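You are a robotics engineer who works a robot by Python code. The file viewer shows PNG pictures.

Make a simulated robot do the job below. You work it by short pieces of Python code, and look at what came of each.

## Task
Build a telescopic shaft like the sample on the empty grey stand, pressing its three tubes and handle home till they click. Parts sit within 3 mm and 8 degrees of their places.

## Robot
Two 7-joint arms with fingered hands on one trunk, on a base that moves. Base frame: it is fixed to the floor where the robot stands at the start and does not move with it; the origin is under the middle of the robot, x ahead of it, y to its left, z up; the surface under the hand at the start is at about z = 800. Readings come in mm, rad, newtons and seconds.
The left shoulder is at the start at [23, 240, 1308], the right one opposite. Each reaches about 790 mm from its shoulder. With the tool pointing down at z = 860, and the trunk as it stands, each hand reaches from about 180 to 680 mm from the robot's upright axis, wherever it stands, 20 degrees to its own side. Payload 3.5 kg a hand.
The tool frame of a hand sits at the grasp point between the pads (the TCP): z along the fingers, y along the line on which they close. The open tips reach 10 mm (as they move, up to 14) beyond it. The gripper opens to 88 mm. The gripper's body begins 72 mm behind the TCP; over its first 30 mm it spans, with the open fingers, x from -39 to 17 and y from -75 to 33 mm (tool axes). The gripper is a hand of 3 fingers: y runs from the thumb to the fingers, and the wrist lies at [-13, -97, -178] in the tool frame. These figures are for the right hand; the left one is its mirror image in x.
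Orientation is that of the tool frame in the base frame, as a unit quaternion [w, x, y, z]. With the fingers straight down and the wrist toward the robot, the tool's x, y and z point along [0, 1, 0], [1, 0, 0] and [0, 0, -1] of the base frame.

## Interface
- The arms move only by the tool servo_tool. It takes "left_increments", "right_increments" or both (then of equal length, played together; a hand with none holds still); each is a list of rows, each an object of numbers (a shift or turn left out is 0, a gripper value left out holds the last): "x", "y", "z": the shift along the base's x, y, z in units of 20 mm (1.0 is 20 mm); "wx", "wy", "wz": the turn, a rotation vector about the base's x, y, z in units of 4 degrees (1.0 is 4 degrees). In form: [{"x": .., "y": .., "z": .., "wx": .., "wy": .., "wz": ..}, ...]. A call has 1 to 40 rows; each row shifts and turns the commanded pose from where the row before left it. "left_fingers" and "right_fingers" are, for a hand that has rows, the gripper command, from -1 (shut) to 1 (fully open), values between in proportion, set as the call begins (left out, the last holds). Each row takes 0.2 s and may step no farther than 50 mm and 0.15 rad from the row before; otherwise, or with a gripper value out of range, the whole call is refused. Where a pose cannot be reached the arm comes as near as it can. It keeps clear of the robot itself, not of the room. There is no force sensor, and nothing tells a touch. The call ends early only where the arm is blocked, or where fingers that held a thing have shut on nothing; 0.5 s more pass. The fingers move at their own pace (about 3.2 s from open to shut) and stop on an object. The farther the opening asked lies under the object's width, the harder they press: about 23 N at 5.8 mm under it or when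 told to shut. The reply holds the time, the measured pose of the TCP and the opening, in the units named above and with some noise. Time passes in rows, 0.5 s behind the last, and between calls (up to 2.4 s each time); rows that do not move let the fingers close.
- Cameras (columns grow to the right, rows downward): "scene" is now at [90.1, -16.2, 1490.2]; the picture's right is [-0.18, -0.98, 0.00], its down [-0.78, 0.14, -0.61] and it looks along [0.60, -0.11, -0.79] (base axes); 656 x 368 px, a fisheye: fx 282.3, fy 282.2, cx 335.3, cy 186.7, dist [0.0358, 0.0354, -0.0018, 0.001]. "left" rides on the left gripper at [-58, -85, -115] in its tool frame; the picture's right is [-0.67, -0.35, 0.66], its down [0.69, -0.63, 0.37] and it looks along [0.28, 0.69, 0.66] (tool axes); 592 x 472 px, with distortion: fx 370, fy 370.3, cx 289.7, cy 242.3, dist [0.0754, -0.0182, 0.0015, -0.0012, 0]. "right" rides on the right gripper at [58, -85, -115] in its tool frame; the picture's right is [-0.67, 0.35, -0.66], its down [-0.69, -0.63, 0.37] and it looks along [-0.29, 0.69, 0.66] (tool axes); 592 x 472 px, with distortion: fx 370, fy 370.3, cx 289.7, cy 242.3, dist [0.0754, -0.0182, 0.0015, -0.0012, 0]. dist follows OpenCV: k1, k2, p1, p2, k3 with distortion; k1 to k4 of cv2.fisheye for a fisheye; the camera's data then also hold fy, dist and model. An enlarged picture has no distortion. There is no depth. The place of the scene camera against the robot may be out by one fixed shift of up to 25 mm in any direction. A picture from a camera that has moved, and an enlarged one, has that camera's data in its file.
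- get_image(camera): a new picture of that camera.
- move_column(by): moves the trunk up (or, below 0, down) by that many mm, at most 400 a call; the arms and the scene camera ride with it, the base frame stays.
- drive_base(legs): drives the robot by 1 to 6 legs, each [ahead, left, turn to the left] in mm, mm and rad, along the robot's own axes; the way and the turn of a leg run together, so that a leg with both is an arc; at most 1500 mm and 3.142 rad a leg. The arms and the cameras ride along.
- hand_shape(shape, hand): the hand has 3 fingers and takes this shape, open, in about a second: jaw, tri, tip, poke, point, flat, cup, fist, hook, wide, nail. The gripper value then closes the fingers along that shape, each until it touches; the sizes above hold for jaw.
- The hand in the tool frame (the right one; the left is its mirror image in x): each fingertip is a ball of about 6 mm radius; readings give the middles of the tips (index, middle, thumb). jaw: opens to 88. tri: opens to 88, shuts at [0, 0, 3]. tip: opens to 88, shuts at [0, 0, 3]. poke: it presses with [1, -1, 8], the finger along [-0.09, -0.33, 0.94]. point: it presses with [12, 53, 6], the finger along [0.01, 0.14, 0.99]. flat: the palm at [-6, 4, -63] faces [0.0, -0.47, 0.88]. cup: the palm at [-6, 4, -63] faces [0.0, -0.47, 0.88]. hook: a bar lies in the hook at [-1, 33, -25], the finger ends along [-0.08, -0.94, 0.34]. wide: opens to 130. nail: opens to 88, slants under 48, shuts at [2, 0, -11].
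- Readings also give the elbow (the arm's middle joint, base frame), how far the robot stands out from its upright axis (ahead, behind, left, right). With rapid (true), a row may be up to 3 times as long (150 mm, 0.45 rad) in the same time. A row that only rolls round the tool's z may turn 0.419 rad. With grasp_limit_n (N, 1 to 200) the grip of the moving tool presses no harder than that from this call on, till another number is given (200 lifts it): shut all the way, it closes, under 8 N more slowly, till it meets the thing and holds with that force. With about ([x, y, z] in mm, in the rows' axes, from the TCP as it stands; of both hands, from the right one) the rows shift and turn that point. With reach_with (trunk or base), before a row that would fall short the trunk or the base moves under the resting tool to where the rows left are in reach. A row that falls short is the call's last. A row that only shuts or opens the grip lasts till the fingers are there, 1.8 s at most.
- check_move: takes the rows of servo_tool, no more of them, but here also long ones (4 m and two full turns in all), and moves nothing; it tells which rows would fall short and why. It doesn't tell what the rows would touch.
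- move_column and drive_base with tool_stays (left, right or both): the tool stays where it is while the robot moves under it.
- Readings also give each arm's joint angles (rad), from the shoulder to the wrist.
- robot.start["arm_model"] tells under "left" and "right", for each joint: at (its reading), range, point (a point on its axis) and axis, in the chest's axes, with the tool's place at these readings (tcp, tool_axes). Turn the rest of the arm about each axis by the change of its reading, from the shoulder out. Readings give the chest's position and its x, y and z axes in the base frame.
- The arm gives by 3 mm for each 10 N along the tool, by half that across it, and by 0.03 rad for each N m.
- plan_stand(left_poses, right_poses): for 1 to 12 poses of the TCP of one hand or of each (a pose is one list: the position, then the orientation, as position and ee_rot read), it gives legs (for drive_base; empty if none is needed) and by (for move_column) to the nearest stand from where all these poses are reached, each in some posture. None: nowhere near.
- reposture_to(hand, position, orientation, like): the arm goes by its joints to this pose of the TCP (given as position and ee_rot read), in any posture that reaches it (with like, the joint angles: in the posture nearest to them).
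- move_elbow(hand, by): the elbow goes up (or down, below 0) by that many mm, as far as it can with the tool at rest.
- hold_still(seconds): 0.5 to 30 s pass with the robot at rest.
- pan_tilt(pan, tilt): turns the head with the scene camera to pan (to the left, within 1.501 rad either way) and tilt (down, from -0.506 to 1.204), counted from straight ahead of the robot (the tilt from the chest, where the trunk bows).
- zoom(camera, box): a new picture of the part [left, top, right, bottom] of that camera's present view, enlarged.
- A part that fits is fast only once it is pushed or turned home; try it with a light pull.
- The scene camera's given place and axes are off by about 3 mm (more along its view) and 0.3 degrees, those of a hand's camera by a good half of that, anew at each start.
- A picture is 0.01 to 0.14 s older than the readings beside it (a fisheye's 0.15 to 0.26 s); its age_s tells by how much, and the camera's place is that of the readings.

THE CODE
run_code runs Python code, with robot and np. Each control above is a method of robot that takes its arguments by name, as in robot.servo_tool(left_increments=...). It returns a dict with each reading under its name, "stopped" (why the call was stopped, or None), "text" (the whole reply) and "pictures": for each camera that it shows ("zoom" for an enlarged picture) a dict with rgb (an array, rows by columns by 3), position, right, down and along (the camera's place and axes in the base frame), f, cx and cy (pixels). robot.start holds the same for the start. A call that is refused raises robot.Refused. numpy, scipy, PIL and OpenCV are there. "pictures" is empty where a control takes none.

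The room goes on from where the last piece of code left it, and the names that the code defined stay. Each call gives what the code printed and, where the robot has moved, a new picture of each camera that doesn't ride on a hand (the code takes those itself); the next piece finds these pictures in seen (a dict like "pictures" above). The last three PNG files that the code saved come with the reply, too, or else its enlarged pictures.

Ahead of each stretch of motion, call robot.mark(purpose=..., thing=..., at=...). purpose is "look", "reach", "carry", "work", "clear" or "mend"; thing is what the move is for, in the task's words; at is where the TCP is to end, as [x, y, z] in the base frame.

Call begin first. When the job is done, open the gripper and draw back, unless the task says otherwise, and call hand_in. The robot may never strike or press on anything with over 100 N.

Request:
begin()

```text
The code runs in /workdir/runs/start0.
time_s: 0.0
left_position: [434.0, 209.2, 1091.1]
left_ee_rot: [-0.001, 0.707, 0.707, 0.0]
left_grip_width: 87.9
left_shape: jaw
left_fingertips: [[-4.9, 49.5, 1.9], [9.5, 49.6, 3.4], [-0.3, -50.2, 1.4]]
left_joint angles: [0.421, 0.082, 0.023, 2.215, 1.066, -2.564, 1.155]
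left_elbow: [164.4, 254.2, 1042.2]
right_position: [383.9, -206.4, 1086.4]
right_ee_rot: [0.0, 0.707, 0.707, 0.0]
right_grip_width: 87.5
right_shape: jaw
right_fingertips: [[4.7, 48.5, 1.1], [-8.5, 49.6, 2.7], [-0.7, -50.2, 0.5]]
right_joint angles: [0.302, -0.098, 0.051, 2.396, 1.016, -2.695, 1.084]
right_elbow: [128.0, -205.5, 1027.0]
trunk travel left (down, up): [-380.0, 74.0]
robot x, y, heading: [0.5, -1.7, 0.0]
stands out: [497.0, 230.0, 306.0, 303.0]
chest position: [-23.2, -0.0, 1305.5]
chest axes: [[0.9998, 0.0, -0.0175], [0.0, 1.0, -0.0001], [0.0175, 0.0001, 0.9998]]
head pan, tilt: [-0.18, 0.895]
at 0 s; pictures: scene
```

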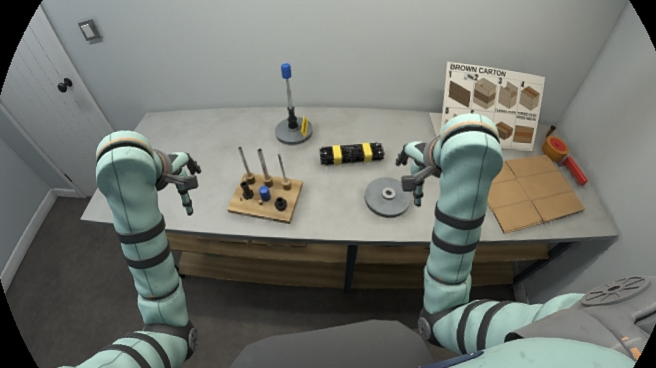

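```python
from PIL import Image
import cv2
def save(p,name,scale=1):
    im=Image.fromarray(np.asarray(p['rgb']).astype(np.uint8))
    if scale!=1: im=im.resize((int(im.width*scale),int(im.height*scale)),Image.LANCZOS)
    im.save(name)
def cam(p): return {k:(v if k!='rgb' else np.asarray(v).shape) for k,v in p.items()}
print(robot.start.keys())
print(cam(robot.start['pictures']['scene']))
print(robot.start['arm_model'])
Z={}
for n,b in dict(board=[218,135,318,230],sample=[245,55,335,150],stand=[350,165,425,225]).items():
    r=robot.zoom(camera='scene',box=b)
    Z[n]=r['pictures']['zoom']; save(Z[n],n+'.png'); print(cam(Z[n]))
print(r['text'])
```

```text
dict_keys(['stopped', 'text', 'time_s', 'left_position', 'left_ee_rot', 'left_grip_width', 'left_shape', 'left_fingertips', 'left_joint angles', 'left_elbow', 'right_position', 'right_ee_rot', 'right_grip_width', 'right_shape', 'right_fingertips', 'right_joint angles', 'right_elbow', 'trunk travel left (down, up)', 'robot x, y, heading', 'stands out', 'chest position', 'chest axes', 'head pan, tilt', 'pictures', 'arm_model'])
{'position': array([  90.1,  -16.2, 1490.2]), 'right': array([-0.1796, -0.9837,  0.0033]), 'down': array([-0.7781,  0.14  , -0.6123]), 'along': array([ 0.6019, -0.1125, -0.7906]), 'f': 282.3, 'cx': 335.3, 'cy': 186.7, 'fy': 282.2, 'dist': array([ 0.0358,  0.0354, -0.0018,  0.001 ]), 'model': 'fisheye', 'age_s': 0.183, 'rgb': (368, 656, 3)}
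{'left': {'at': [0.4201, 0.08151, 0.02356, 2.21482, 1.06675, -2.56337, 1.15506], 'range': [[-1.15192, 2.96706], [-0.40143, 2.56563], [-2.56563, 2.56563], [0.03491, 2.51327], [-2.86234, 2.86234], [-2.86234, 2.86234], [-3.00197, 3.00197]], 'point': [[38.0, 172.8, 1.2], [46.1, 239.7, 2.9], [82.2, 244.8, -79.8], [192.9, 253.9, -261.3], [262.9, 243.3, -196.6], [358.4, 221.6, -28.7], [392.3, 221.6, -72.0]], 'axis': [[0.0004, -0.9553, -0.2956], [0.9125, -0.1206, 0.391], [-0.3995, -0.0564, 0.915], [-0.0668, -0.9937, -0.0904], [-0.4913, 0.1116, -0.8638], [-0.9321, -0.3497, -0.094], [-0.616, -0.0001, 0.7877]], 'slides': [False, False, False, False, False, False, False], 'tcp': [458.4, 208.9, -204.7], 'tool_axes': [[0.0, 1.0, 0.0001], [0.9998, 0.0, 0.0179], [0.0179, 0.0001, -0.9998]]}, 'right': {'at': [0.30177, -0.09826, 0.05027, 2.39546, 1.01596, -2.69549, 1.08385], 'range': [[-1.15192, 2.96706], [-0.40143, 2.56563], [-2.56563, 2.56563], [0.03491, 2.51327], [-2.86234, 2.86234], [-2.86234, 2.86234], [-3.00197, 3.00197]], 'point': [[38.0, -173.2, 1.1], [43.9, -240.3, 2.0], [68.8, -230.3, -84.3], [154.6, -205.9, -277.5], [221.3, -208.0, -208.6], [308.6, -218.8, -35.2], [342.5, -218.8, -78.6]], 'axis': [[-0.0004, -0.9554, 0.2954], [-0.9544, -0.0878, -0.2854], [0.2754, 0.1105, -0.955], [0.0672, -0.9932, -0.0956], [0.4487, -0.0554, 0.8919], [0.911, -0.4051, 0.0773], [0.6159, 0.0002, -0.7878]], 'slides': [False, False, False, False, False, False, False], 'tcp': [408.6, -206.1, -211.3], 'tool_axes': [[-0.0001, 1.0, 0.0002], [0.9998, 0.0001, 0.0178], [0.0178, 0.0002, -0.9998]]}}
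{'position': array([  90.1,  -16.2, 1490.2]), 'right': array([-0.1796, -0.9837,  0.0033]), 'down': array([-0.7781,  0.14  , -0.6123]), 'along': array([ 0.6019, -0.1125, -0.7906]), 'f': 1721.3, 'cx': 761.2, 'cy': 355.5, 'age_s': 0.183, 'rgb': (656, 656, 3)}
{'position': array([  90.1,  -16.2, 1490.2]), 'right': array([-0.1796, -0.9837,  0.0033]), 'down': array([-0.7781,  0.14  , -0.6123]), 'along': array([ 0.6019, -0.1125, -0.7906]), 'f': 1711.3, 'cx': 630.2, 'cy': 879.8, 'age_s': 0.183, 'rgb': (656, 656, 3)}
{'position': array([  90.1,  -16.2, 1490.2]), 'right': array([-0.1796, -0.9837,  0.0033]), 'down': array([-0.7781,  0.14  , -0.6123]), 'along': array([ 0.6019, -0.1125, -0.7906]), 'f': 2368.2, 'cx': -124.0, 'cy': 255.3, 'age_s': 0.183, 'rgb': (656, 656, 3)}
8.39 times; it has an f, cx and cy of its own
at 0 s; pictures: board.png, sample.png, stand.png
```

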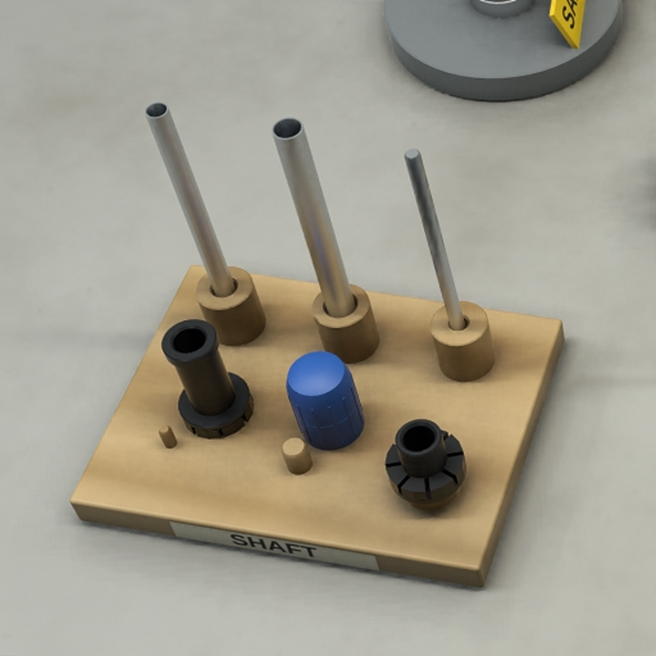

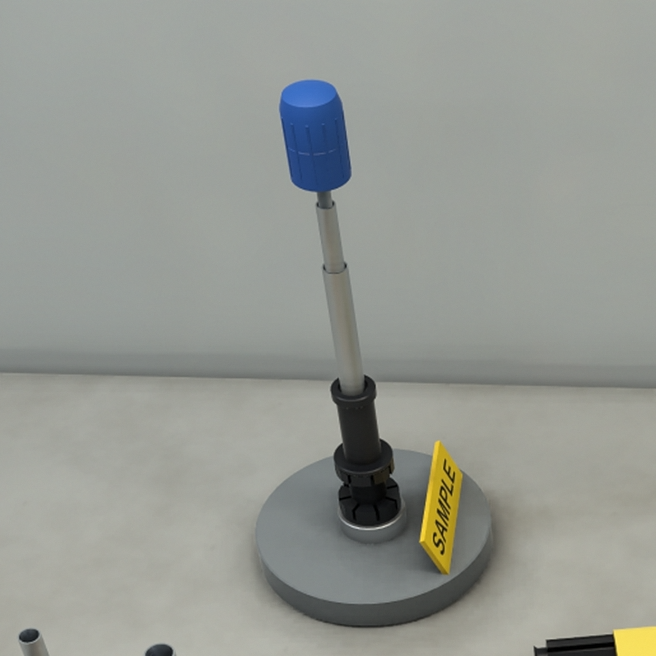

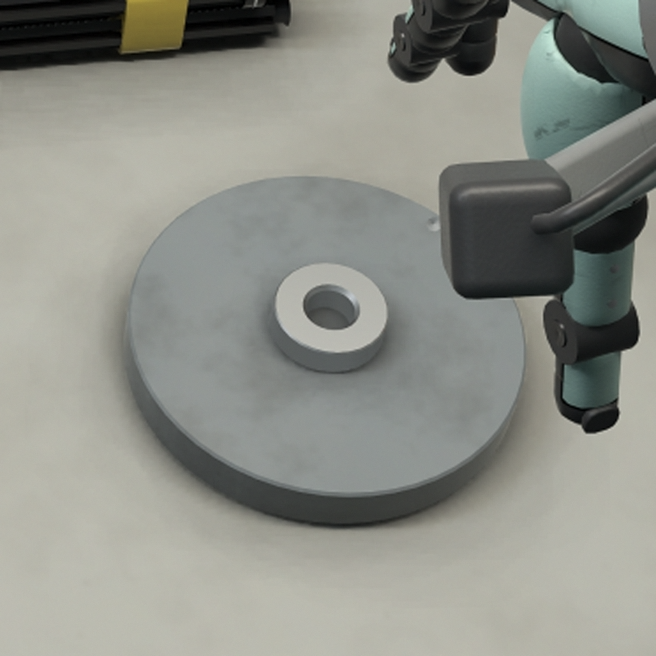

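```python
for n,b in dict(s_low=[275,98,315,140],parts_front=[232,172,297,222],s_up=[268,58,308,108]).items():
    r=robot.zoom(camera='scene',box=b)
    Z[n]=r['pictures']['zoom']; save(Z[n],n+'.png'); print(cam(Z[n]))
```

```text
{'position': array([  90.1,  -16.2, 1490.2]), 'right': array([-0.1796, -0.9837,  0.0033]), 'down': array([-0.7781,  0.14  , -0.6123]), 'along': array([ 0.6019, -0.1125, -0.7906]), 'f': 2447.2, 'cx': 689.7, 'cy': 934.1, 'age_s': 0.183, 'rgb': (656, 656, 3)}
{'position': array([  90.1,  -16.2, 1490.2]), 'right': array([-0.1796, -0.9837,  0.0033]), 'down': array([-0.7781,  0.14  , -0.6123]), 'along': array([ 0.6019, -0.1125, -0.7906]), 'f': 2447.2, 'cx': 963.1, 'cy': 233.8, 'age_s': 0.183, 'rgb': (656, 656, 3)}
{'position': array([  90.1,  -16.2, 1490.2]), 'right': array([-0.1796, -0.9837,  0.0033]), 'down': array([-0.7781,  0.14  , -0.6123]), 'along': array([ 0.6019, -0.1125, -0.7906]), 'f': 2447.2, 'cx': 765.2, 'cy': 1282.9, 'age_s': 0.183, 'rgb': (656, 656, 3)}
at 0 s; pictures: s_low.png, parts_front.png, s_up.png
```

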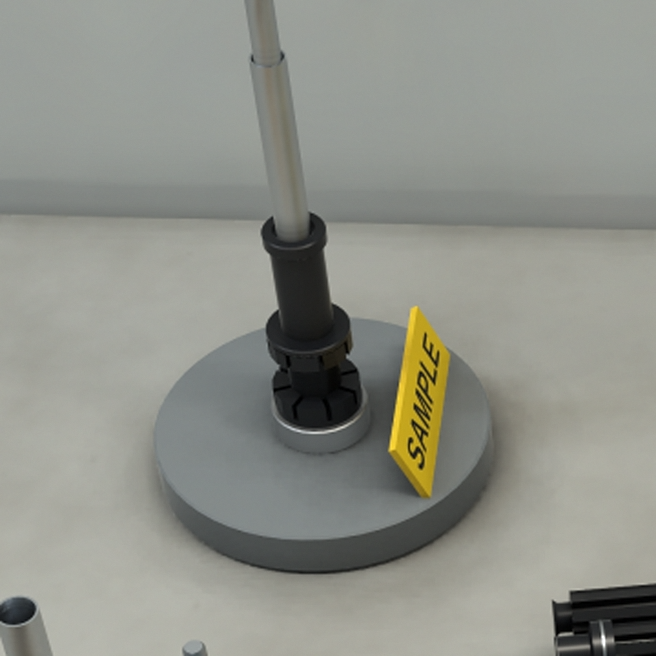

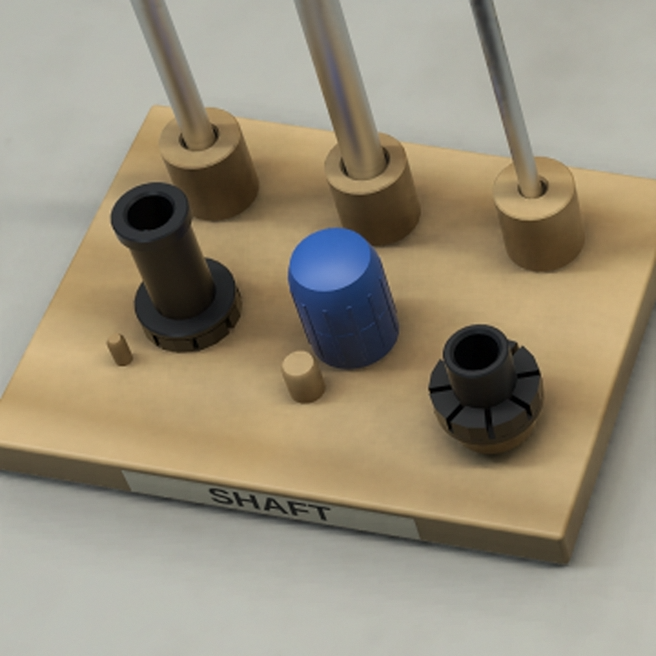

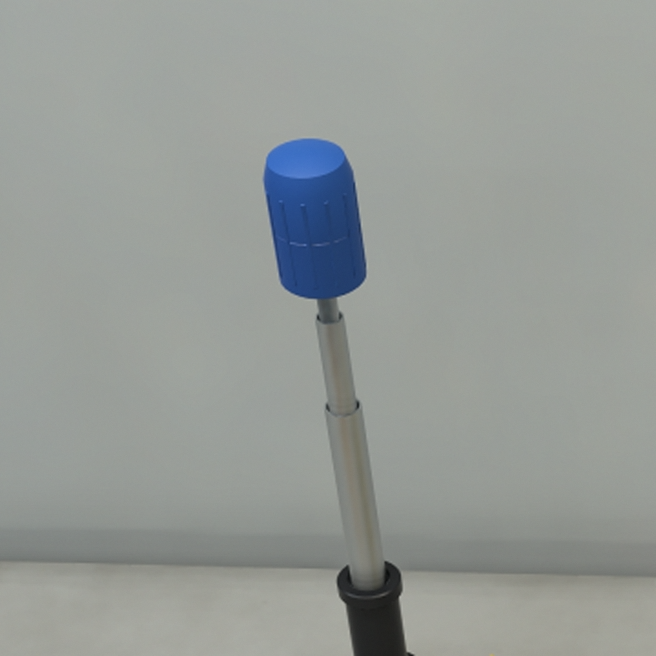

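```python
for n in ['left','right']:
    r=robot.get_image(camera=n)
    Z[n+'0']=r['pictures'][n]; save(Z[n+'0'],n+'.png',1.5); print(cam(Z[n+'0']))
```

```text
{'position': array([ 348.8,  151.3, 1206.9]), 'right': array([-0.3491, -0.6695, -0.6557]), 'down': array([-0.6299,  0.6857, -0.3647]), 'along': array([ 0.6938,  0.2857, -0.661 ]), 'f': 370.0, 'cx': 289.7, 'cy': 242.3, 'fy': 370.3, 'dist': array([ 0.0754, -0.0182,  0.0015, -0.0012,  0.    ]), 'model': 'radial', 'age_s': 0.039, 'rgb': (472, 592, 3)}
{'position': array([ 298.2, -148.8, 1200.1]), 'right': array([ 0.3493, -0.6699,  0.6552]), 'down': array([-0.6298, -0.6855, -0.3653]), 'along': array([ 0.6938, -0.2851, -0.6614]), 'f': 370.0, 'cx': 289.7, 'cy': 242.3, 'fy': 370.3, 'dist': array([ 0.0754, -0.0182,  0.0015, -0.0012,  0.    ]), 'model': 'radial', 'age_s': 0.017, 'rgb': (472, 592, 3)}
at 0 s; pictures: left.png, right.png
```

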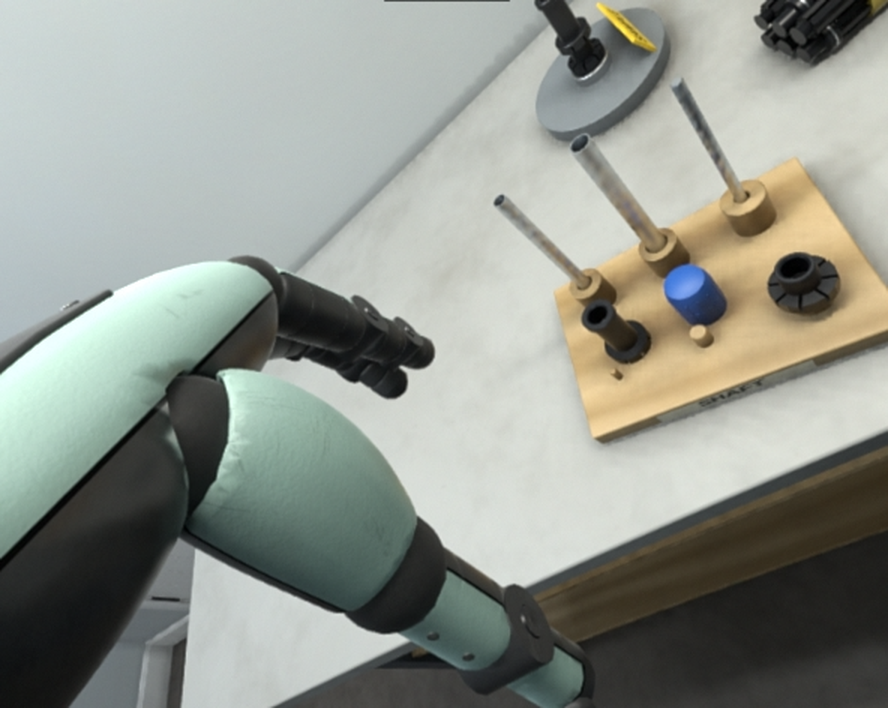

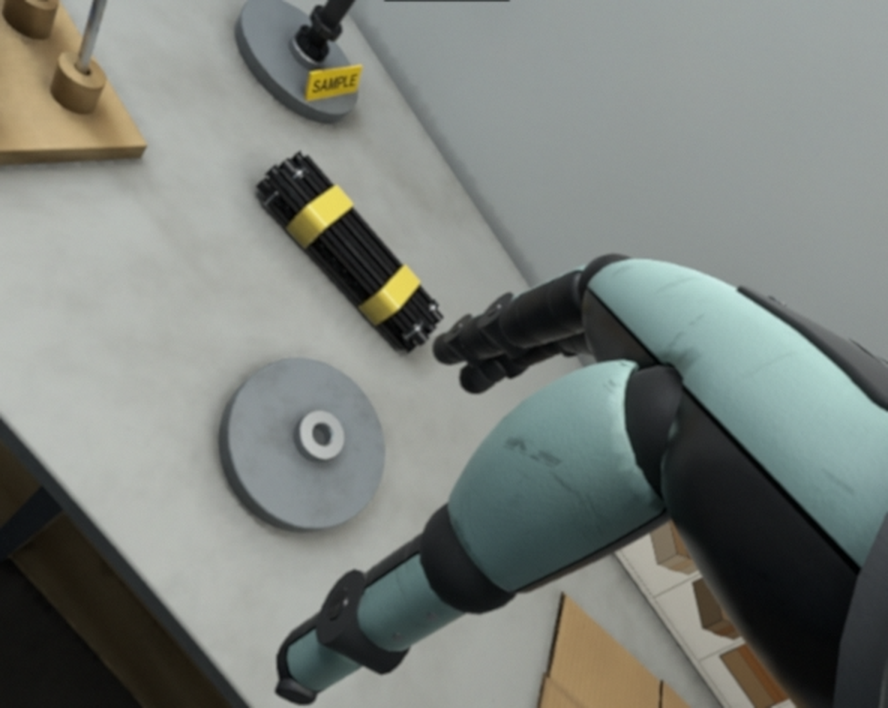

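```python
for n,c,b in [('Lboard','left',[320,40,592,312]),('Lsample','left',[350,0,455,105]),('Rstand','right',[135,230,265,360])]:
    r=robot.zoom(camera=c,box=b)
    Z[n]=r['pictures']['zoom']; save(Z[n],n+'.png',1.5); print(cam(Z[n]))
```

```text
{'position': array([ 348.8,  151.3, 1206.9]), 'right': array([-0.3491, -0.6695, -0.6557]), 'down': array([-0.6299,  0.6857, -0.3647]), 'along': array([ 0.6938,  0.2857, -0.661 ]), 'f': 657.5, 'cx': 70.4, 'cy': 352.8, 'age_s': 0.039, 'rgb': (476, 592, 3)}
{'position': array([ 348.8,  151.3, 1206.9]), 'right': array([-0.3491, -0.6695, -0.6557]), 'down': array([-0.6299,  0.6857, -0.3647]), 'along': array([ 0.6938,  0.2857, -0.661 ]), 'f': 1738.0, 'cx': -223.4, 'cy': 1108.5, 'age_s': 0.039, 'rgb': (476, 592, 3)}
{'position': array([ 298.2, -148.8, 1200.1]), 'right': array([ 0.3493, -0.6699,  0.6552]), 'down': array([-0.6298, -0.6855, -0.3653]), 'along': array([ 0.6938, -0.2851, -0.6614]), 'f': 1367.8, 'cx': 623.0, 'cy': 45.3, 'age_s': 0.017, 'rgb': (476, 592, 3)}
at 0 s; pictures: Lboard.png, Lsample.png, Rstand.png
```

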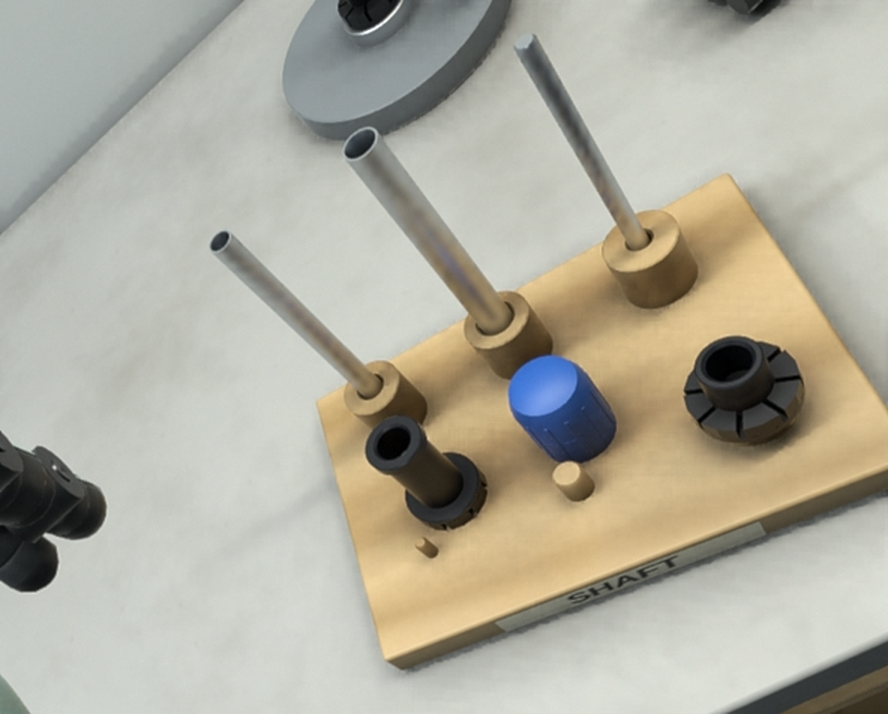

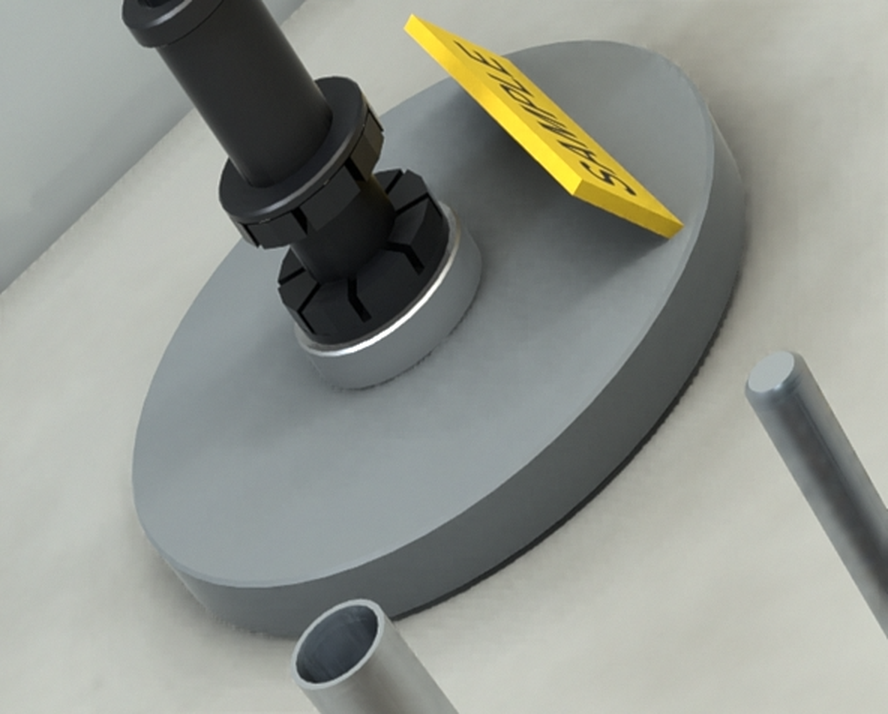

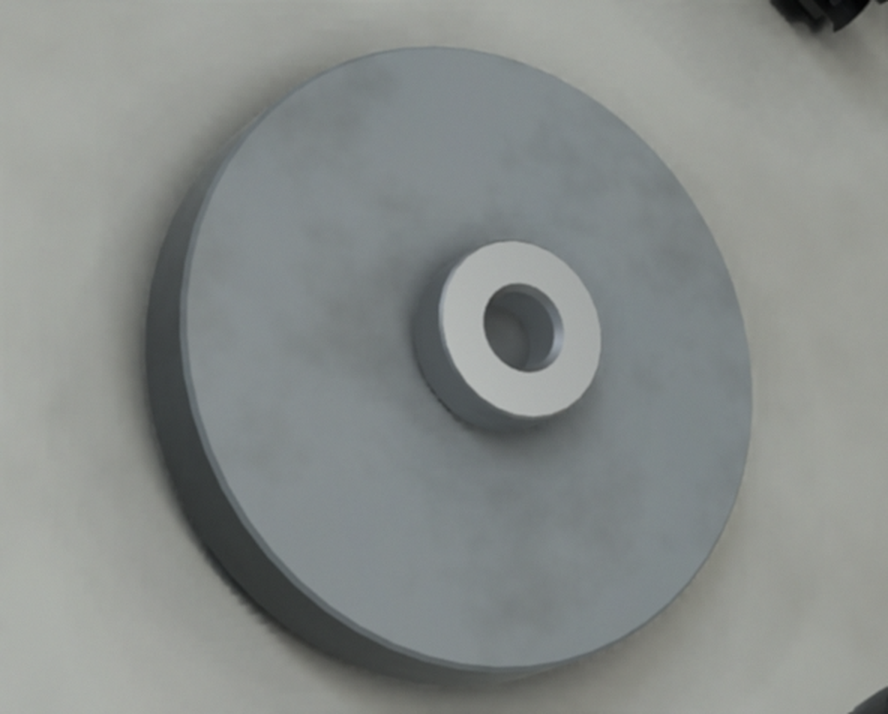

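```python
from scipy.optimize import least_squares
from scipy.spatial.transform import Rotation as Rot
def Rc(p): return np.array([p['right'],p['down'],p['along']],float).T
def ray(p,u,v):
    K=np.array([[p['f'],0,p['cx']],[0,p.get('fy',p['f']),p['cy']],[0,0,1.]])
    pt=np.array([[[u,v]]],float)
    if 'dist' in p and p.get('model')=='fisheye':
        x=cv2.fisheye.undistortPoints(pt,K,np.array(p['dist'],float))[0,0]
    elif 'dist' in p:
        x=cv2.undistortPoints(pt,K,np.array(p['dist'],float))[0,0]
    else: x=np.array([(u-p['cx'])/p['f'],(v-p['cy'])/p['f']])
    d=Rc(p)@np.array([x[0],x[1],1.]); return np.array(p['position'],float),d/np.linalg.norm(d)
def proj(p,X):
    X=np.atleast_2d(np.array(X,float)); c=(X-np.array(p['position']))@np.linalg.inv(Rc(p)).T
    K=np.array([[p['f'],0,p['cx']],[0,p.get('fy',p['f']),p['cy']],[0,0,1.]])
    if 'dist' in p and p.get('model')=='fisheye':
        o=cv2.fisheye.projectPoints(c.reshape(-1,1,3),np.zeros(3),np.zeros(3),K,np.array(p['dist'],float))[0][:,0]
    elif 'dist' in p:
        o=cv2.projectPoints(c.reshape(-1,1,3),np.zeros(3),np.zeros(3),K,np.array(p['dist'],float))[0][:,0]
    else: o=c[:,:2]/c[:,2:]*p['f']+[p['cx'],p['cy']]
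    return o
def tri(rays):
    A=np.zeros((3,3));b=np.zeros(3)
    for o,d in rays:
        M=np.eye(3)-np.outer(d,d);A+=M;b+=M@o
    X=np.linalg.solve(A,b)
    return X,[float(np.linalg.norm(np.cross(X-o,d))) for o,d in rays]
def onz(p,u,v,z):
    o,d=ray(p,u,v); return o+d*(z-o[2])/d[2]
np.set_printoptions(precision=2,suppress=True,linewidth=160)
S=dict(big=(288,128),mid=(157,110),thin=(413,154),runner=(189,340),handle=(317,373),crown=(420,439),peg2=(294,447),nl=(71,501),fl=(191,266),fr=(562,321))
L=dict(big=(361,144),mid=(221,242),thin=(526,42),runner=(393,444),handle=(543,385),crown=(730,361),peg2=(567,473),nl=(388,660),fl=(317,403),fr=(728,173))
for k in S:
    print(k,*tri([ray(Z['board'],*S[k]),ray(Z['Lboard'],*(np.array(L[k])/1.5))]))
print('stand',*tri([ray(Z['stand'],331,307),ray(Z['Rstand'],521/1.5,328/1.5)]))
print('fr R',*tri([ray(Z['right0'],146/1.5,146/1.5),ray(Z['Lboard'],*(np.array(L['fr'])/1.5))]))
for n,b in dict(lh=[160,150,215,225],rh=[385,140,440,215]).items():
    r=robot.zoom(camera='scene',box=b)
    Z[n]=r['pictures']['zoom']
    im=np.ascontiguousarray(Z[n]['rgb']).astype(np.uint8).copy()
    h='left' if n=='lh' else 'right'
    q=robot.start[h+'_ee_rot'];R=Rot.from_quat([*q[1:],q[0]]).as_matrix()
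    for t in robot.start[h+'_fingertips']:
        u=proj(Z[n],np.array(robot.start[h+'_position'])+R@np.array(t))[0]
        cv2.circle(im,tuple(int(x) for x in u),3,(255,0,0),-1); print(u)
    Image.fromarray(im).save(n+'.png')
```

```text
big [672.32  91.62 943.2 ] [1.2203949722843848, 1.2203949722842842]
mid [706.22 153.5  934.04] [2.6195142139848206, 2.619514213984846]
thin [638.87  36.56 949.03] [0.2003629271110768, 0.2003629271110066]
runner [656.52 165.61 820.33] [2.5439592737820007, 2.5439592737820402]
handle [619.65 103.11 826.1 ] [2.8697600327987907, 2.8697600327985935]
crown [565.46  56.04 834.37] [3.2294193885248004, 3.229419388524937]
peg2 [597.03 120.89 798.69] [3.846567961973306, 3.8465679619732813]
nl [596.58 235.03 780.22] [6.370660919719964, 6.370660919719982]
fl [772.34 184.24 750.73] [0.5778345971882934, 0.5778345971884113]
fr [657.06 -17.22 795.44] [1.9641998221594428, 1.964199822159251]
stand [ 477.21 -226.49  924.39] [0.4905379878767021, 0.4905379878767211]
fr R [638.14  -7.42 817.42] [0.13215028300729847, 0.1321502830073666]
[393.94 198.23]
[334.49 209.89]
[300.96 545.08]
[175.19 217.83]
[226.64 211.64]
[348.91 559.73]
at 0 s; pictures: lh.png, rh.png
```

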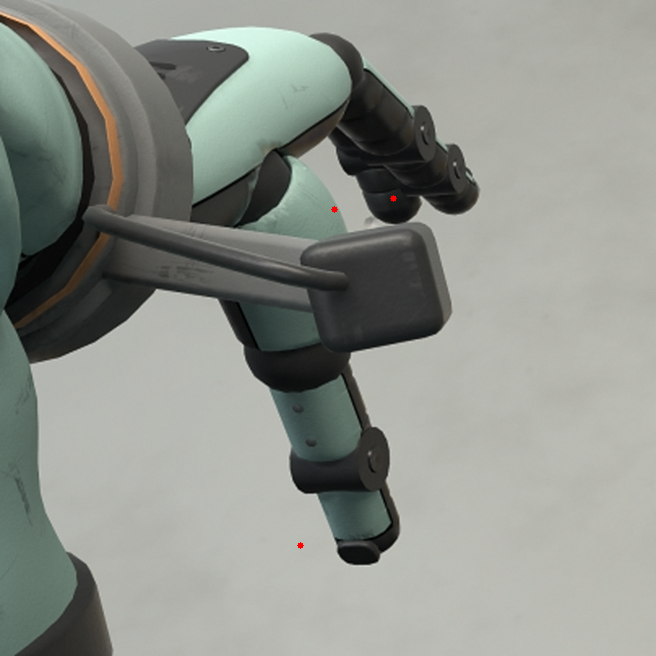

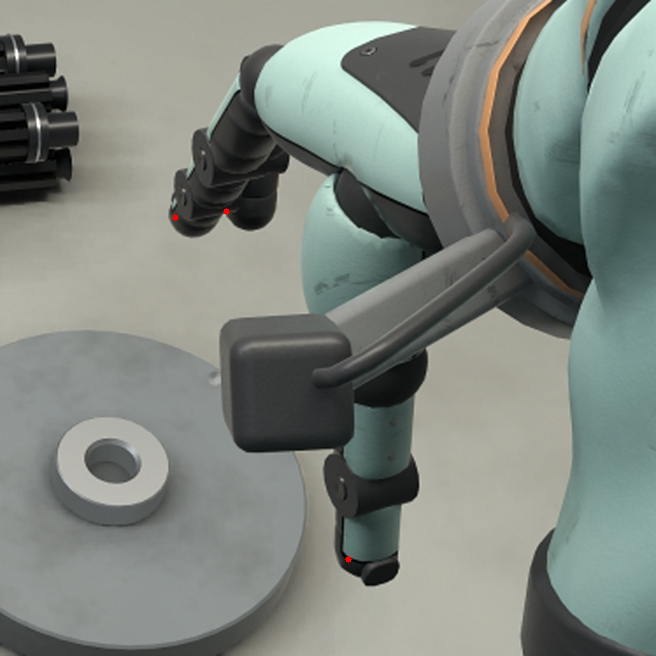

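```python
for n,c,b in [('Rboard','right',[0,0,120,115]),('Rsample','right',[150,0,250,90]),('Lfing','left',[220,180,410,472])]:
    r=robot.zoom(camera=c,box=b)
    Z[n]=r['pictures']['zoom']; save(Z[n],n+'.png',1.5); print(cam(Z[n]))
```

```text
{'position': array([ 298.2, -148.8, 1200.1]), 'right': array([ 0.35, -0.67,  0.66]), 'down': array([-0.63, -0.69, -0.37]), 'along': array([ 0.69, -0.29, -0.66]), 'f': 1581.3, 'cx': 1237.7, 'cy': 998.6, 'age_s': 0.017, 'rgb': (476, 592, 3)}
{'position': array([ 298.2, -148.8, 1200.1]), 'right': array([ 0.35, -0.67,  0.66]), 'down': array([-0.63, -0.69, -0.37]), 'along': array([ 0.69, -0.29, -0.66]), 'f': 2030.3, 'cx': 776.9, 'cy': 1294.9, 'age_s': 0.017, 'rgb': (476, 592, 3)}
{'position': array([ 348.8,  151.3, 1206.9]), 'right': array([-0.35, -0.67, -0.66]), 'down': array([-0.63,  0.69, -0.36]), 'along': array([ 0.69,  0.29, -0.66]), 'f': 617.2, 'cx': 254.2, 'cy': 103.6, 'age_s': 0.039, 'rgb': (476, 592, 3)}
at 0 s; pictures: Rboard.png, Rsample.png, Lfing.png
```

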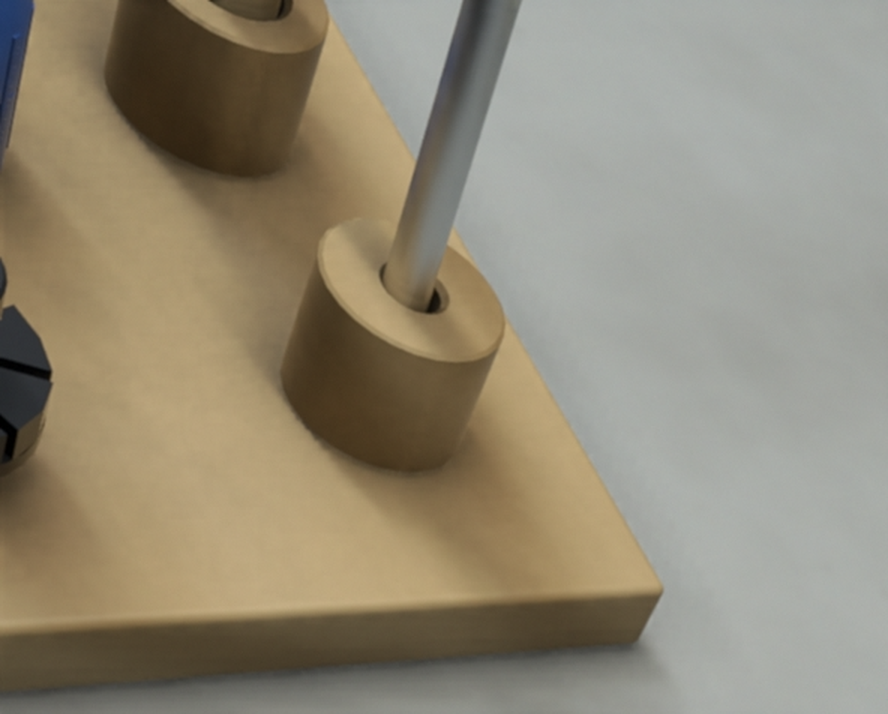

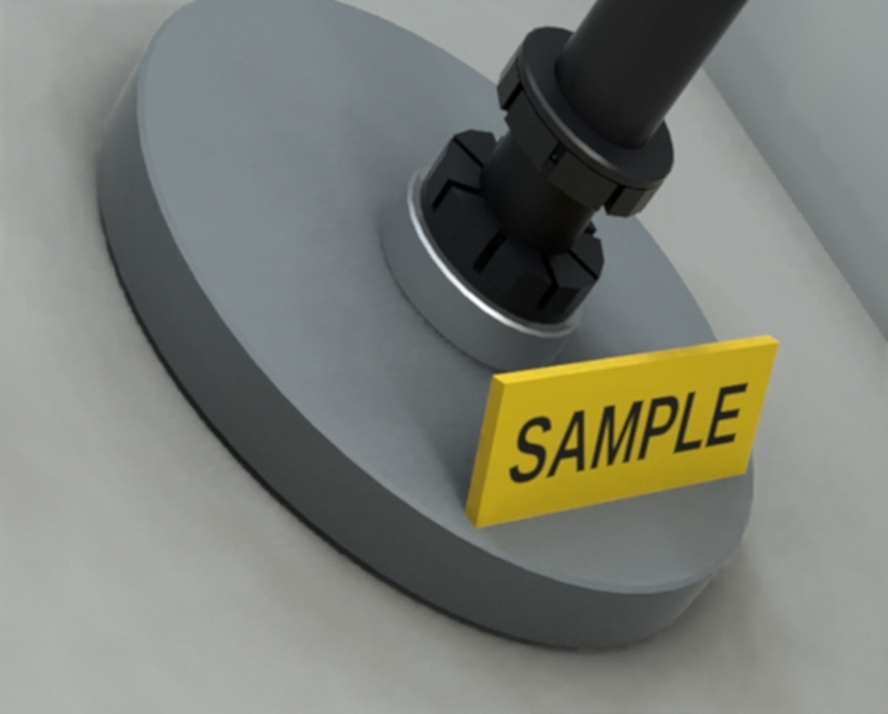

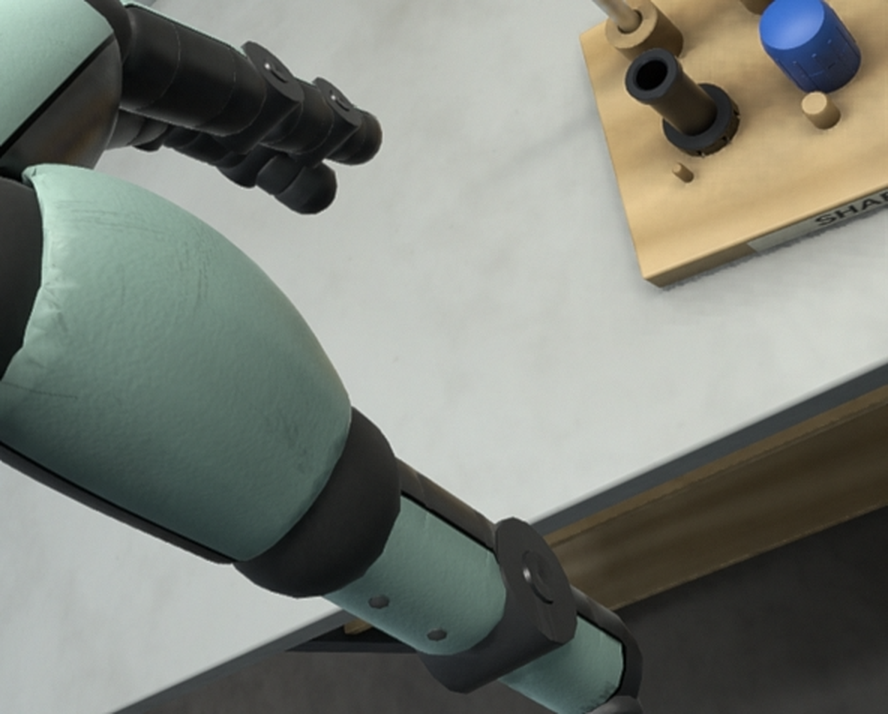

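```python
def s15(u,v): return ((u+.5)/1.5-.5,(v+.5)/1.5-.5)
def Rq(q): return Rot.from_quat([*q[1:],q[0]]).as_matrix()
camof=lambda n: 'left' if n[0]=='L' or n=='left0' else 'right' if n[0]=='R' or n=='right0' else 'scene'
obs={k:[('board',S[k]),('Lboard',s15(*L[k]))] for k in S}
obs['fr'].append(('Rboard',s15(661,589)))
obs['thsock']=[('parts_front',(534,188)),('Lboard',s15(641,241)),('Rboard',s15(413,289))]
obs['bigsock']=[('parts_front',(365,164)),('Lboard',s15(497,321))]
obs['midsock']=[('parts_front',(200,139)),('Lboard',s15(372,388))]
obs['sg1']=[('s_low',(397,452)),('Lsample',s15(583,179)),('Rsample',s15(505,382))]
obs['sg2']=[('s_low',(418,307)),('Lsample',s15(413,15)),('Rsample',s15(778,342))]
obs['sg3']=[('s_low',(430,497)),('Lsample',s15(683,225)),('Rsample',s15(478,527))]
obs['big'].append(('Lsample',s15(338,644)));obs['thin'].append(('Lsample',s15(771,373)))
obs['stand']=[('stand',(331,307)),('Rstand',s15(521,328))]
obs['nr']=[('board',(485,570)),('parts_front',(567,539))]
tips={}
for h in ['left','right']:
    R=Rq(robot.start[h+'_ee_rot'])
    tips[h]=[np.array(robot.start[h+'_position'])+R@np.array(t) for t in robot.start[h+'_fingertips']]
fixed=[('lh',(454,190),tips['left'][0]),('lh',(393,198),tips['left'][1]),('rh',(193,214),tips['right'][0]),('rh',(251,206),tips['right'][1]),
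 ('Lfing',s15(354,137),tips['left'][0]),('Lfing',s15(310,186),tips['left'][1]),('right0',s15(449,347),tips['right'][0]),('right0',s15(476,377),tips['right'][1])]
for n,u,X in fixed: print(n,np.array(u),proj(Z[n],X))
keys=list(obs)
def corr(p,dt,dr):
    q=dict(p);R=Rot.from_rotvec(dr).as_matrix()
    q['position']=np.array(p['position'])+dt
    for a in ['right','down','along']: q[a]=R@np.array(p[a])
    return q
def unpack(x):
    C={c:(x[6*i:6*i+3],x[6*i+3:6*i+6]*0.001) for i,c in enumerate(['scene','left','right'])}
    P={k:x[18+3*i:21+3*i] for i,k in enumerate(keys)}
    return C,P
def res(x):
    C,P=unpack(x);r=[]
    def e(n,u,X,s):
        p=corr(Z[n],*C[camof(n)]);d=np.linalg.norm(X-p['position'])
        return list((proj(p,X)[0]-u)/p['f']*d/s)
    for k in keys:
        for n,u in obs[k]: r+=e(n,u,P[k],0.5)
    for n,u,X in fixed: r+=e(n,u,X,1.5)
    r+=list(C['scene'][0]/15)+list(C['scene'][1]/0.004)
    for h in ['left','right']: r+=list(C[h][0]/1.5)+list(C[h][1]/0.003)
    for k in ['nl','fl','nr']: r.append((P[k][2]-P['fr'][2])/0.3)
    for k in ['bigsock','midsock']: r.append((P[k][2]-P['thsock'][2])/0.3)
    return np.array(r)
x0=np.concatenate([np.zeros(18)]+[onz(Z[obs[k][0][0]],*obs[k][0][1],850) for k in keys])
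sol=least_squares(res,x0);C,P=unpack(sol.x)
print(sol.cost,len(sol.fun)-len(x0))
cov=np.linalg.inv(sol.jac.T@sol.jac);sd=np.sqrt(np.diag(cov))
for c in C: print(c,C[c][0],C[c][1]*1000)
for i,k in enumerate(keys): print(k,P[k],sd[18+3*i:21+3*i])
```

```text
lh [454 190] [[393.94 198.23]]
lh [393 198] [[334.49 209.89]]
rh [193 214] [[175.19 217.83]]
rh [251 206] [[226.64 211.64]]
Lfing [235.83  91.17] [[236.76  85.27]]
Lfing [206.5  123.83] [[209.19 119.11]]
right0 [299.17 231.17] [[303.97 229.56]]
right0 [317.17 251.17] [[319.51 247.39]]
8.248222612456674 53
scene [-8.68  8.37  7.73] [ 0.45 -1.03  1.9 ]
left [ 1.33 -0.87  0.07] [-1.33  0.14 -0.7 ]
right [0.18 0.08 1.21] [-0.66 -0.86  2.15]
big [640.74  96.81 971.74] [2.57 0.76 2.21]
mid [662.37 152.78 971.35] [3.28 1.01 2.7 ]
thin [616.54  44.81 970.91] [2.24 0.72 2.06]
runner [611.52 162.46 875.48] [3.14 1.13 3.69]
handle [591.69 107.13 863.3 ] [2.46 0.87 3.07]
crown [548.37  62.67 860.37] [1.99 0.78 2.76]
peg2 [572.41 123.7  835.26] [2.39 0.94 3.32]
nl [569.57 229.17 821.53] [2.03 1.39 2.68]
fl [707.35 177.4  821.52] [2.75 1.25 2.68]
fr [636.93  -7.61 821.52] [2.25 0.8  2.66]
thsock [619.63  40.96 851.2 ] [2.08 0.79 2.42]
bigsock [640.44  97.15 851.2 ] [2.25 0.89 2.43]
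midsock [662.17 152.78 851.19] [2.39 1.07 2.44]
sg1 [833.27 -27.54 851.05] [3.58 0.96 2.79]
sg2 [920.53 -45.91 851.25] [4.38 1.09 2.98]
sg3 [832.49 -39.04 825.52] [3.66 0.99 2.99]
stand [ 526.69 -247.61  849.85] [ 8.76  4.39 13.1 ]
nr [498.56  42.8  821.53] [1.71 0.79 2.68]
at 0 s; pictures: none, as the robot has not moved
```

```python
CAL={c:(C[c][0].copy(),C[c][1].copy()) for c in C}
def cz(n): return corr(Z[n],*CAL[camof(n)])
def zoomat(c,X,half,name,scale=1.5,base=None):
    if base is None: base=robot.get_image(camera=c)['pictures'][c]
    u=proj(corr(base,*CAL[c]),X)[0]
    H,W=np.asarray(base['rgb']).shape[:2]
    b=[max(0,u[0]-half),max(0,u[1]-half),min(W,u[0]+half),min(H,u[1]+half)]
    r=robot.zoom(camera=c,box=[int(round(v)) for v in b])
    Z[name]=r['pictures']['zoom'];save(Z[name],name+'.png',scale);return Z[name]
zoomat('left',P['crown']-[0,0,12],36,'Lcrown')
zoomat('left',P['runner']-[0,0,25],36,'Lrunner')
zoomat('left',P['handle']-[0,0,20],36,'Lhandle')
for n in ['Lcrown','Lrunner','Lhandle']: print(cam(Z[n]))
```

```text
{'position': array([ 348.8,  151.3, 1206.9]), 'right': array([-0.35, -0.67, -0.66]), 'down': array([-0.63,  0.69, -0.36]), 'along': array([ 0.69,  0.29, -0.66]), 'f': 2501.7, 'cx': -1304.3, 'cy': 623.8, 'age_s': 0.039, 'rgb': (476, 592, 3)}
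{'position': array([ 348.8,  151.3, 1206.9]), 'right': array([-0.35, -0.67, -0.66]), 'down': array([-0.63,  0.69, -0.36]), 'along': array([ 0.69,  0.29, -0.66]), 'f': 2459.9, 'cx': -484.1, 'cy': 392.3, 'age_s': 0.039, 'rgb': (476, 592, 3)}
{'position': array([ 348.8,  151.3, 1206.9]), 'right': array([-0.35, -0.67, -0.66]), 'down': array([-0.63,  0.69, -0.36]), 'along': array([ 0.69,  0.29, -0.66]), 'f': 2479.2, 'cx': -847.0, 'cy': 545.0, 'age_s': 0.039, 'rgb': (476, 592, 3)}
at 0 s; pictures: Lcrown.png, Lrunner.png, Lhandle.png
```

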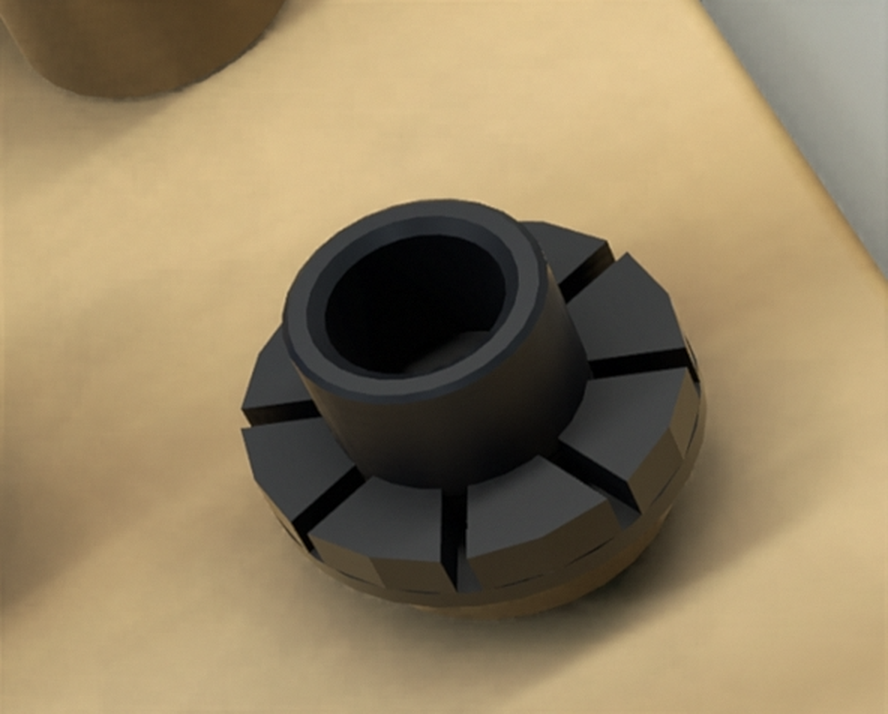

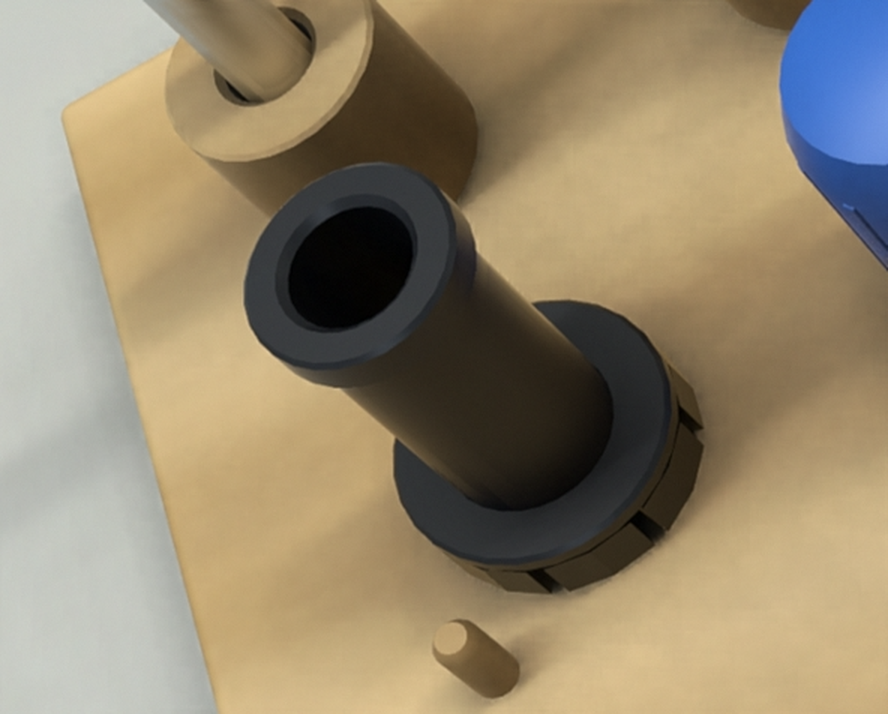

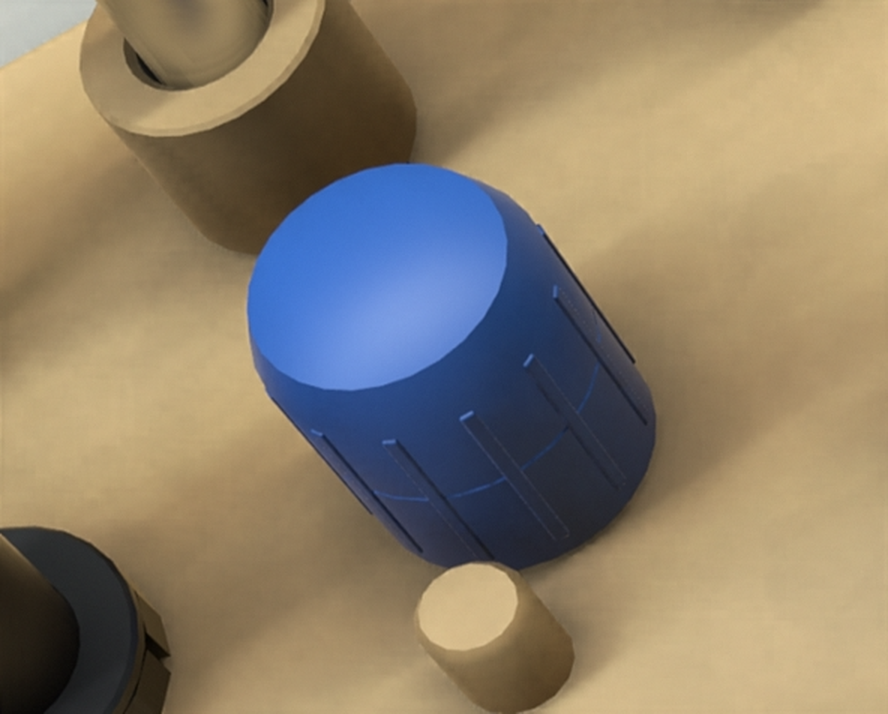

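```python
from scipy.ndimage import map_coordinates, gaussian_filter
def circ(c,r,n=90,ax=None):
    t=np.linspace(0,2*np.pi,n,endpoint=False)
    if ax is None: a,b=np.array([1.,0,0]),np.array([0,1.,0])
    else:
        ax=np.array(ax,float)/np.linalg.norm(ax);a=np.cross([0,1.,0],ax);a/=np.linalg.norm(a);b=np.cross(ax,a)
    return np.array(c,float)+r*(np.outer(np.cos(t),a)+np.outer(np.sin(t),b))
def fitc(p,pts,z,sc=1.5):
    X=np.array([onz(p,(u+.5)/sc-.5,(v+.5)/sc-.5,z) for u,v in pts])
    A=np.c_[2*X[:,:2],np.ones(len(X))];s=np.linalg.lstsq(A,(X[:,:2]**2).sum(1),rcond=None)[0]
    r=np.sqrt(s[2]+s[0]**2+s[1]**2)
    return np.array([s[0],s[1],z]),round(float(r),2),round(float(np.std(np.linalg.norm(X[:,:2]-s[:2],axis=1))),2)
def overlay(p,circles,name,scale=1.5,pts=(),gamma=1.0):
    im=np.asarray(p['rgb']).astype(np.uint8)
    if gamma!=1: im=(255*(im/255.)**gamma).astype(np.uint8)
    im=cv2.resize(im,None,fx=scale,fy=scale,interpolation=cv2.INTER_CUBIC)
    for cc in circles:
        u=(proj(p,circ(cc[0],cc[1],48,cc[2] if len(cc)>2 else None))+.5)*scale-.5
        for a in u:
            if np.all(np.abs(a)<5000): cv2.circle(im,(int(round(a[0]*16)),int(round(a[1]*16))),14,(255,0,0),-1,cv2.LINE_AA,4)
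    for X in pts:
        a=(proj(p,X)[0]+.5)*scale-.5
        if np.all(np.abs(a)<5000): cv2.circle(im,(int(round(a[0]*16)),int(round(a[1]*16))),36,(0,255,0),-1,cv2.LINE_AA,4)
    Image.fromarray(im).save(name);return im
print('crown out',fitc(cz('Lcrown'),[(283,325),(440,199),(547,275),(395,403),(330,243),(500,365)],860))
print('crown in',fitc(cz('Lcrown'),[(326,315),(445,235),(504,290),(390,374),(360,262)],858.5))
print('crown cham',fitc(cz('Lcrown'),[(306,315),(440,216),(518,280),(390,379)],860))
print('crown flange',fitc(cz('Lcrown'),[(242,428),(309,533),(467,558),(609,500),(687,366),(628,253),(543,222)],843))
print('runner out',fitc(cz('Lrunner'),[(245,295),(380,163),(457,235),(325,371),(290,200)],875.5))
print('runner in',fitc(cz('Lrunner'),[(289,282),(370,207),(413,250),(335,328)],874.5))
print('runner flange',fitc(cz('Lrunner'),[(394,470),(500,569),(678,410),(570,300),(620,525)],833))
print('handle top',fitc(cz('Lhandle'),[(248,310),(410,164),(507,245),(345,390),(300,210)],863))
print('handle bottom',fitc(cz('Lhandle'),[(655,430),(640,490),(590,541),(530,567),(450,566)],821.5))
print('big',fitc(cz('Lsample'),[(293,662),(358,600),(384,624),(320,688)],971.5),fitc(cz('Lsample'),[(298,662),(357,605),(378,624),(320,683)],971.5))
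print('thin',fitc(cz('Lsample'),[(746,386),(782,351),(803,372),(768,404)],970))
for z in [832,836,840]:
  print('collar',fitc(cz('Rstand'),[(439,312),(512,240),(602,340),(530,418)],z),fitc(cz('stand'),[(275,307),(329,263),(388,310),(333,352)],z,1))
  print('hole',fitc(cz('Rstand'),[(484,320),(519,283),(564,335),(528,372)],z))
for z in [818,822,826]:
  print('disc',fitc(cz('Rstand'),[(187,310),(435,47),(752,400),(500,666),(280,560),(640,140)],z),fitc(cz('stand'),[(131,310),(310,177),(525,345),(345,492),(200,447)],z,1))
  print('sdisc',fitc(cz('Lsample'),[(134,470),(250,581),(713,150),(580,41),(560,435)],z),fitc(cz('s_low'),[(155,435),(320,538),(491,425),(360,319),(220,342)],z,1),fitc(cz('Rsample'),[(145,100),(650,586),(755,490),(340,440),(195,2)],z))
```

```text
crown out (array([548.62,  63.18, 860.  ]), 10.37, 0.11)
crown in (array([549.18,  62.99, 858.5 ]), 7.07, 0.08)
crown cham (array([549.15,  63.02, 860.  ]), 8.34, 0.02)
crown flange (array([548.38,  63.26, 843.  ]), 17.95, 0.07)
runner out (array([611.62, 162.24, 875.5 ]), 12.48, 0.04)
runner in (array([612.17, 162.24, 874.5 ]), 7.3, 0.0)
runner flange (array([608.73, 162.03, 833.  ]), 17.11, 0.05)
handle top (array([591.69, 107.57, 863.  ]), 12.89, 0.12)
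handle bottom (array([590.91, 107.55, 821.5 ]), 14.17, 0.07)
big (array([641.13,  96.81, 971.5 ]), 6.61, 0.04) (array([641.18,  96.83, 971.5 ]), 5.82, 0.06)
thin (array([616.9 ,  44.72, 970.  ]), 3.66, 0.18)
collar (array([ 538.51, -252.95,  832.  ]), 19.86, 0.12) (array([ 539.11, -254.31,  832.  ]), 19.6, 0.14)
hole (array([ 538.9 , -253.21,  832.  ]), 9.85, 0.03)
collar (array([ 535.91, -251.82,  836.  ]), 19.64, 0.12) (array([ 536.36, -252.83,  836.  ]), 19.48, 0.13)
hole (array([ 536.29, -252.08,  836.  ]), 9.75, 0.03)
collar (array([ 533.31, -250.69,  840.  ]), 19.43, 0.12) (array([ 533.61, -251.35,  840.  ]), 19.36, 0.13)
hole (array([ 533.69, -250.95,  840.  ]), 9.64, 0.03)
disc (array([ 540.32, -253.69,  818.  ]), 69.49, 0.29) (array([ 540.31, -254.97,  818.  ]), 69.55, 0.61)
sdisc (array([894.71,  -3.42, 818.  ]), 70.21, 0.51) (array([894.74,   0.07, 818.  ]), 70.33, 0.97) (array([897.19,   2.42, 818.  ]), 69.98, 0.17)
disc (array([ 537.8, -252.6,  822. ]), 68.76, 0.29) (array([ 537.61, -253.52,  822.  ]), 69.14, 0.61)
sdisc (array([889.11,  -1.83, 822.  ]), 69.49, 0.5) (array([889.95,   0.03, 822.  ]), 69.92, 0.97) (array([890.94,   0.84, 822.  ]), 69.25, 0.17)
disc (array([ 535.27, -251.5 ,  826.  ]), 68.04, 0.28) (array([ 534.91, -252.07,  826.  ]), 68.73, 0.61)
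sdisc (array([883.51,  -0.25, 826.  ]), 68.77, 0.5) (array([885.17,  -0.02, 826.  ]), 69.51, 0.96) (array([884.69,  -0.73, 826.  ]), 68.52, 0.17)
at 0 s; pictures: none, as the robot has not moved
```

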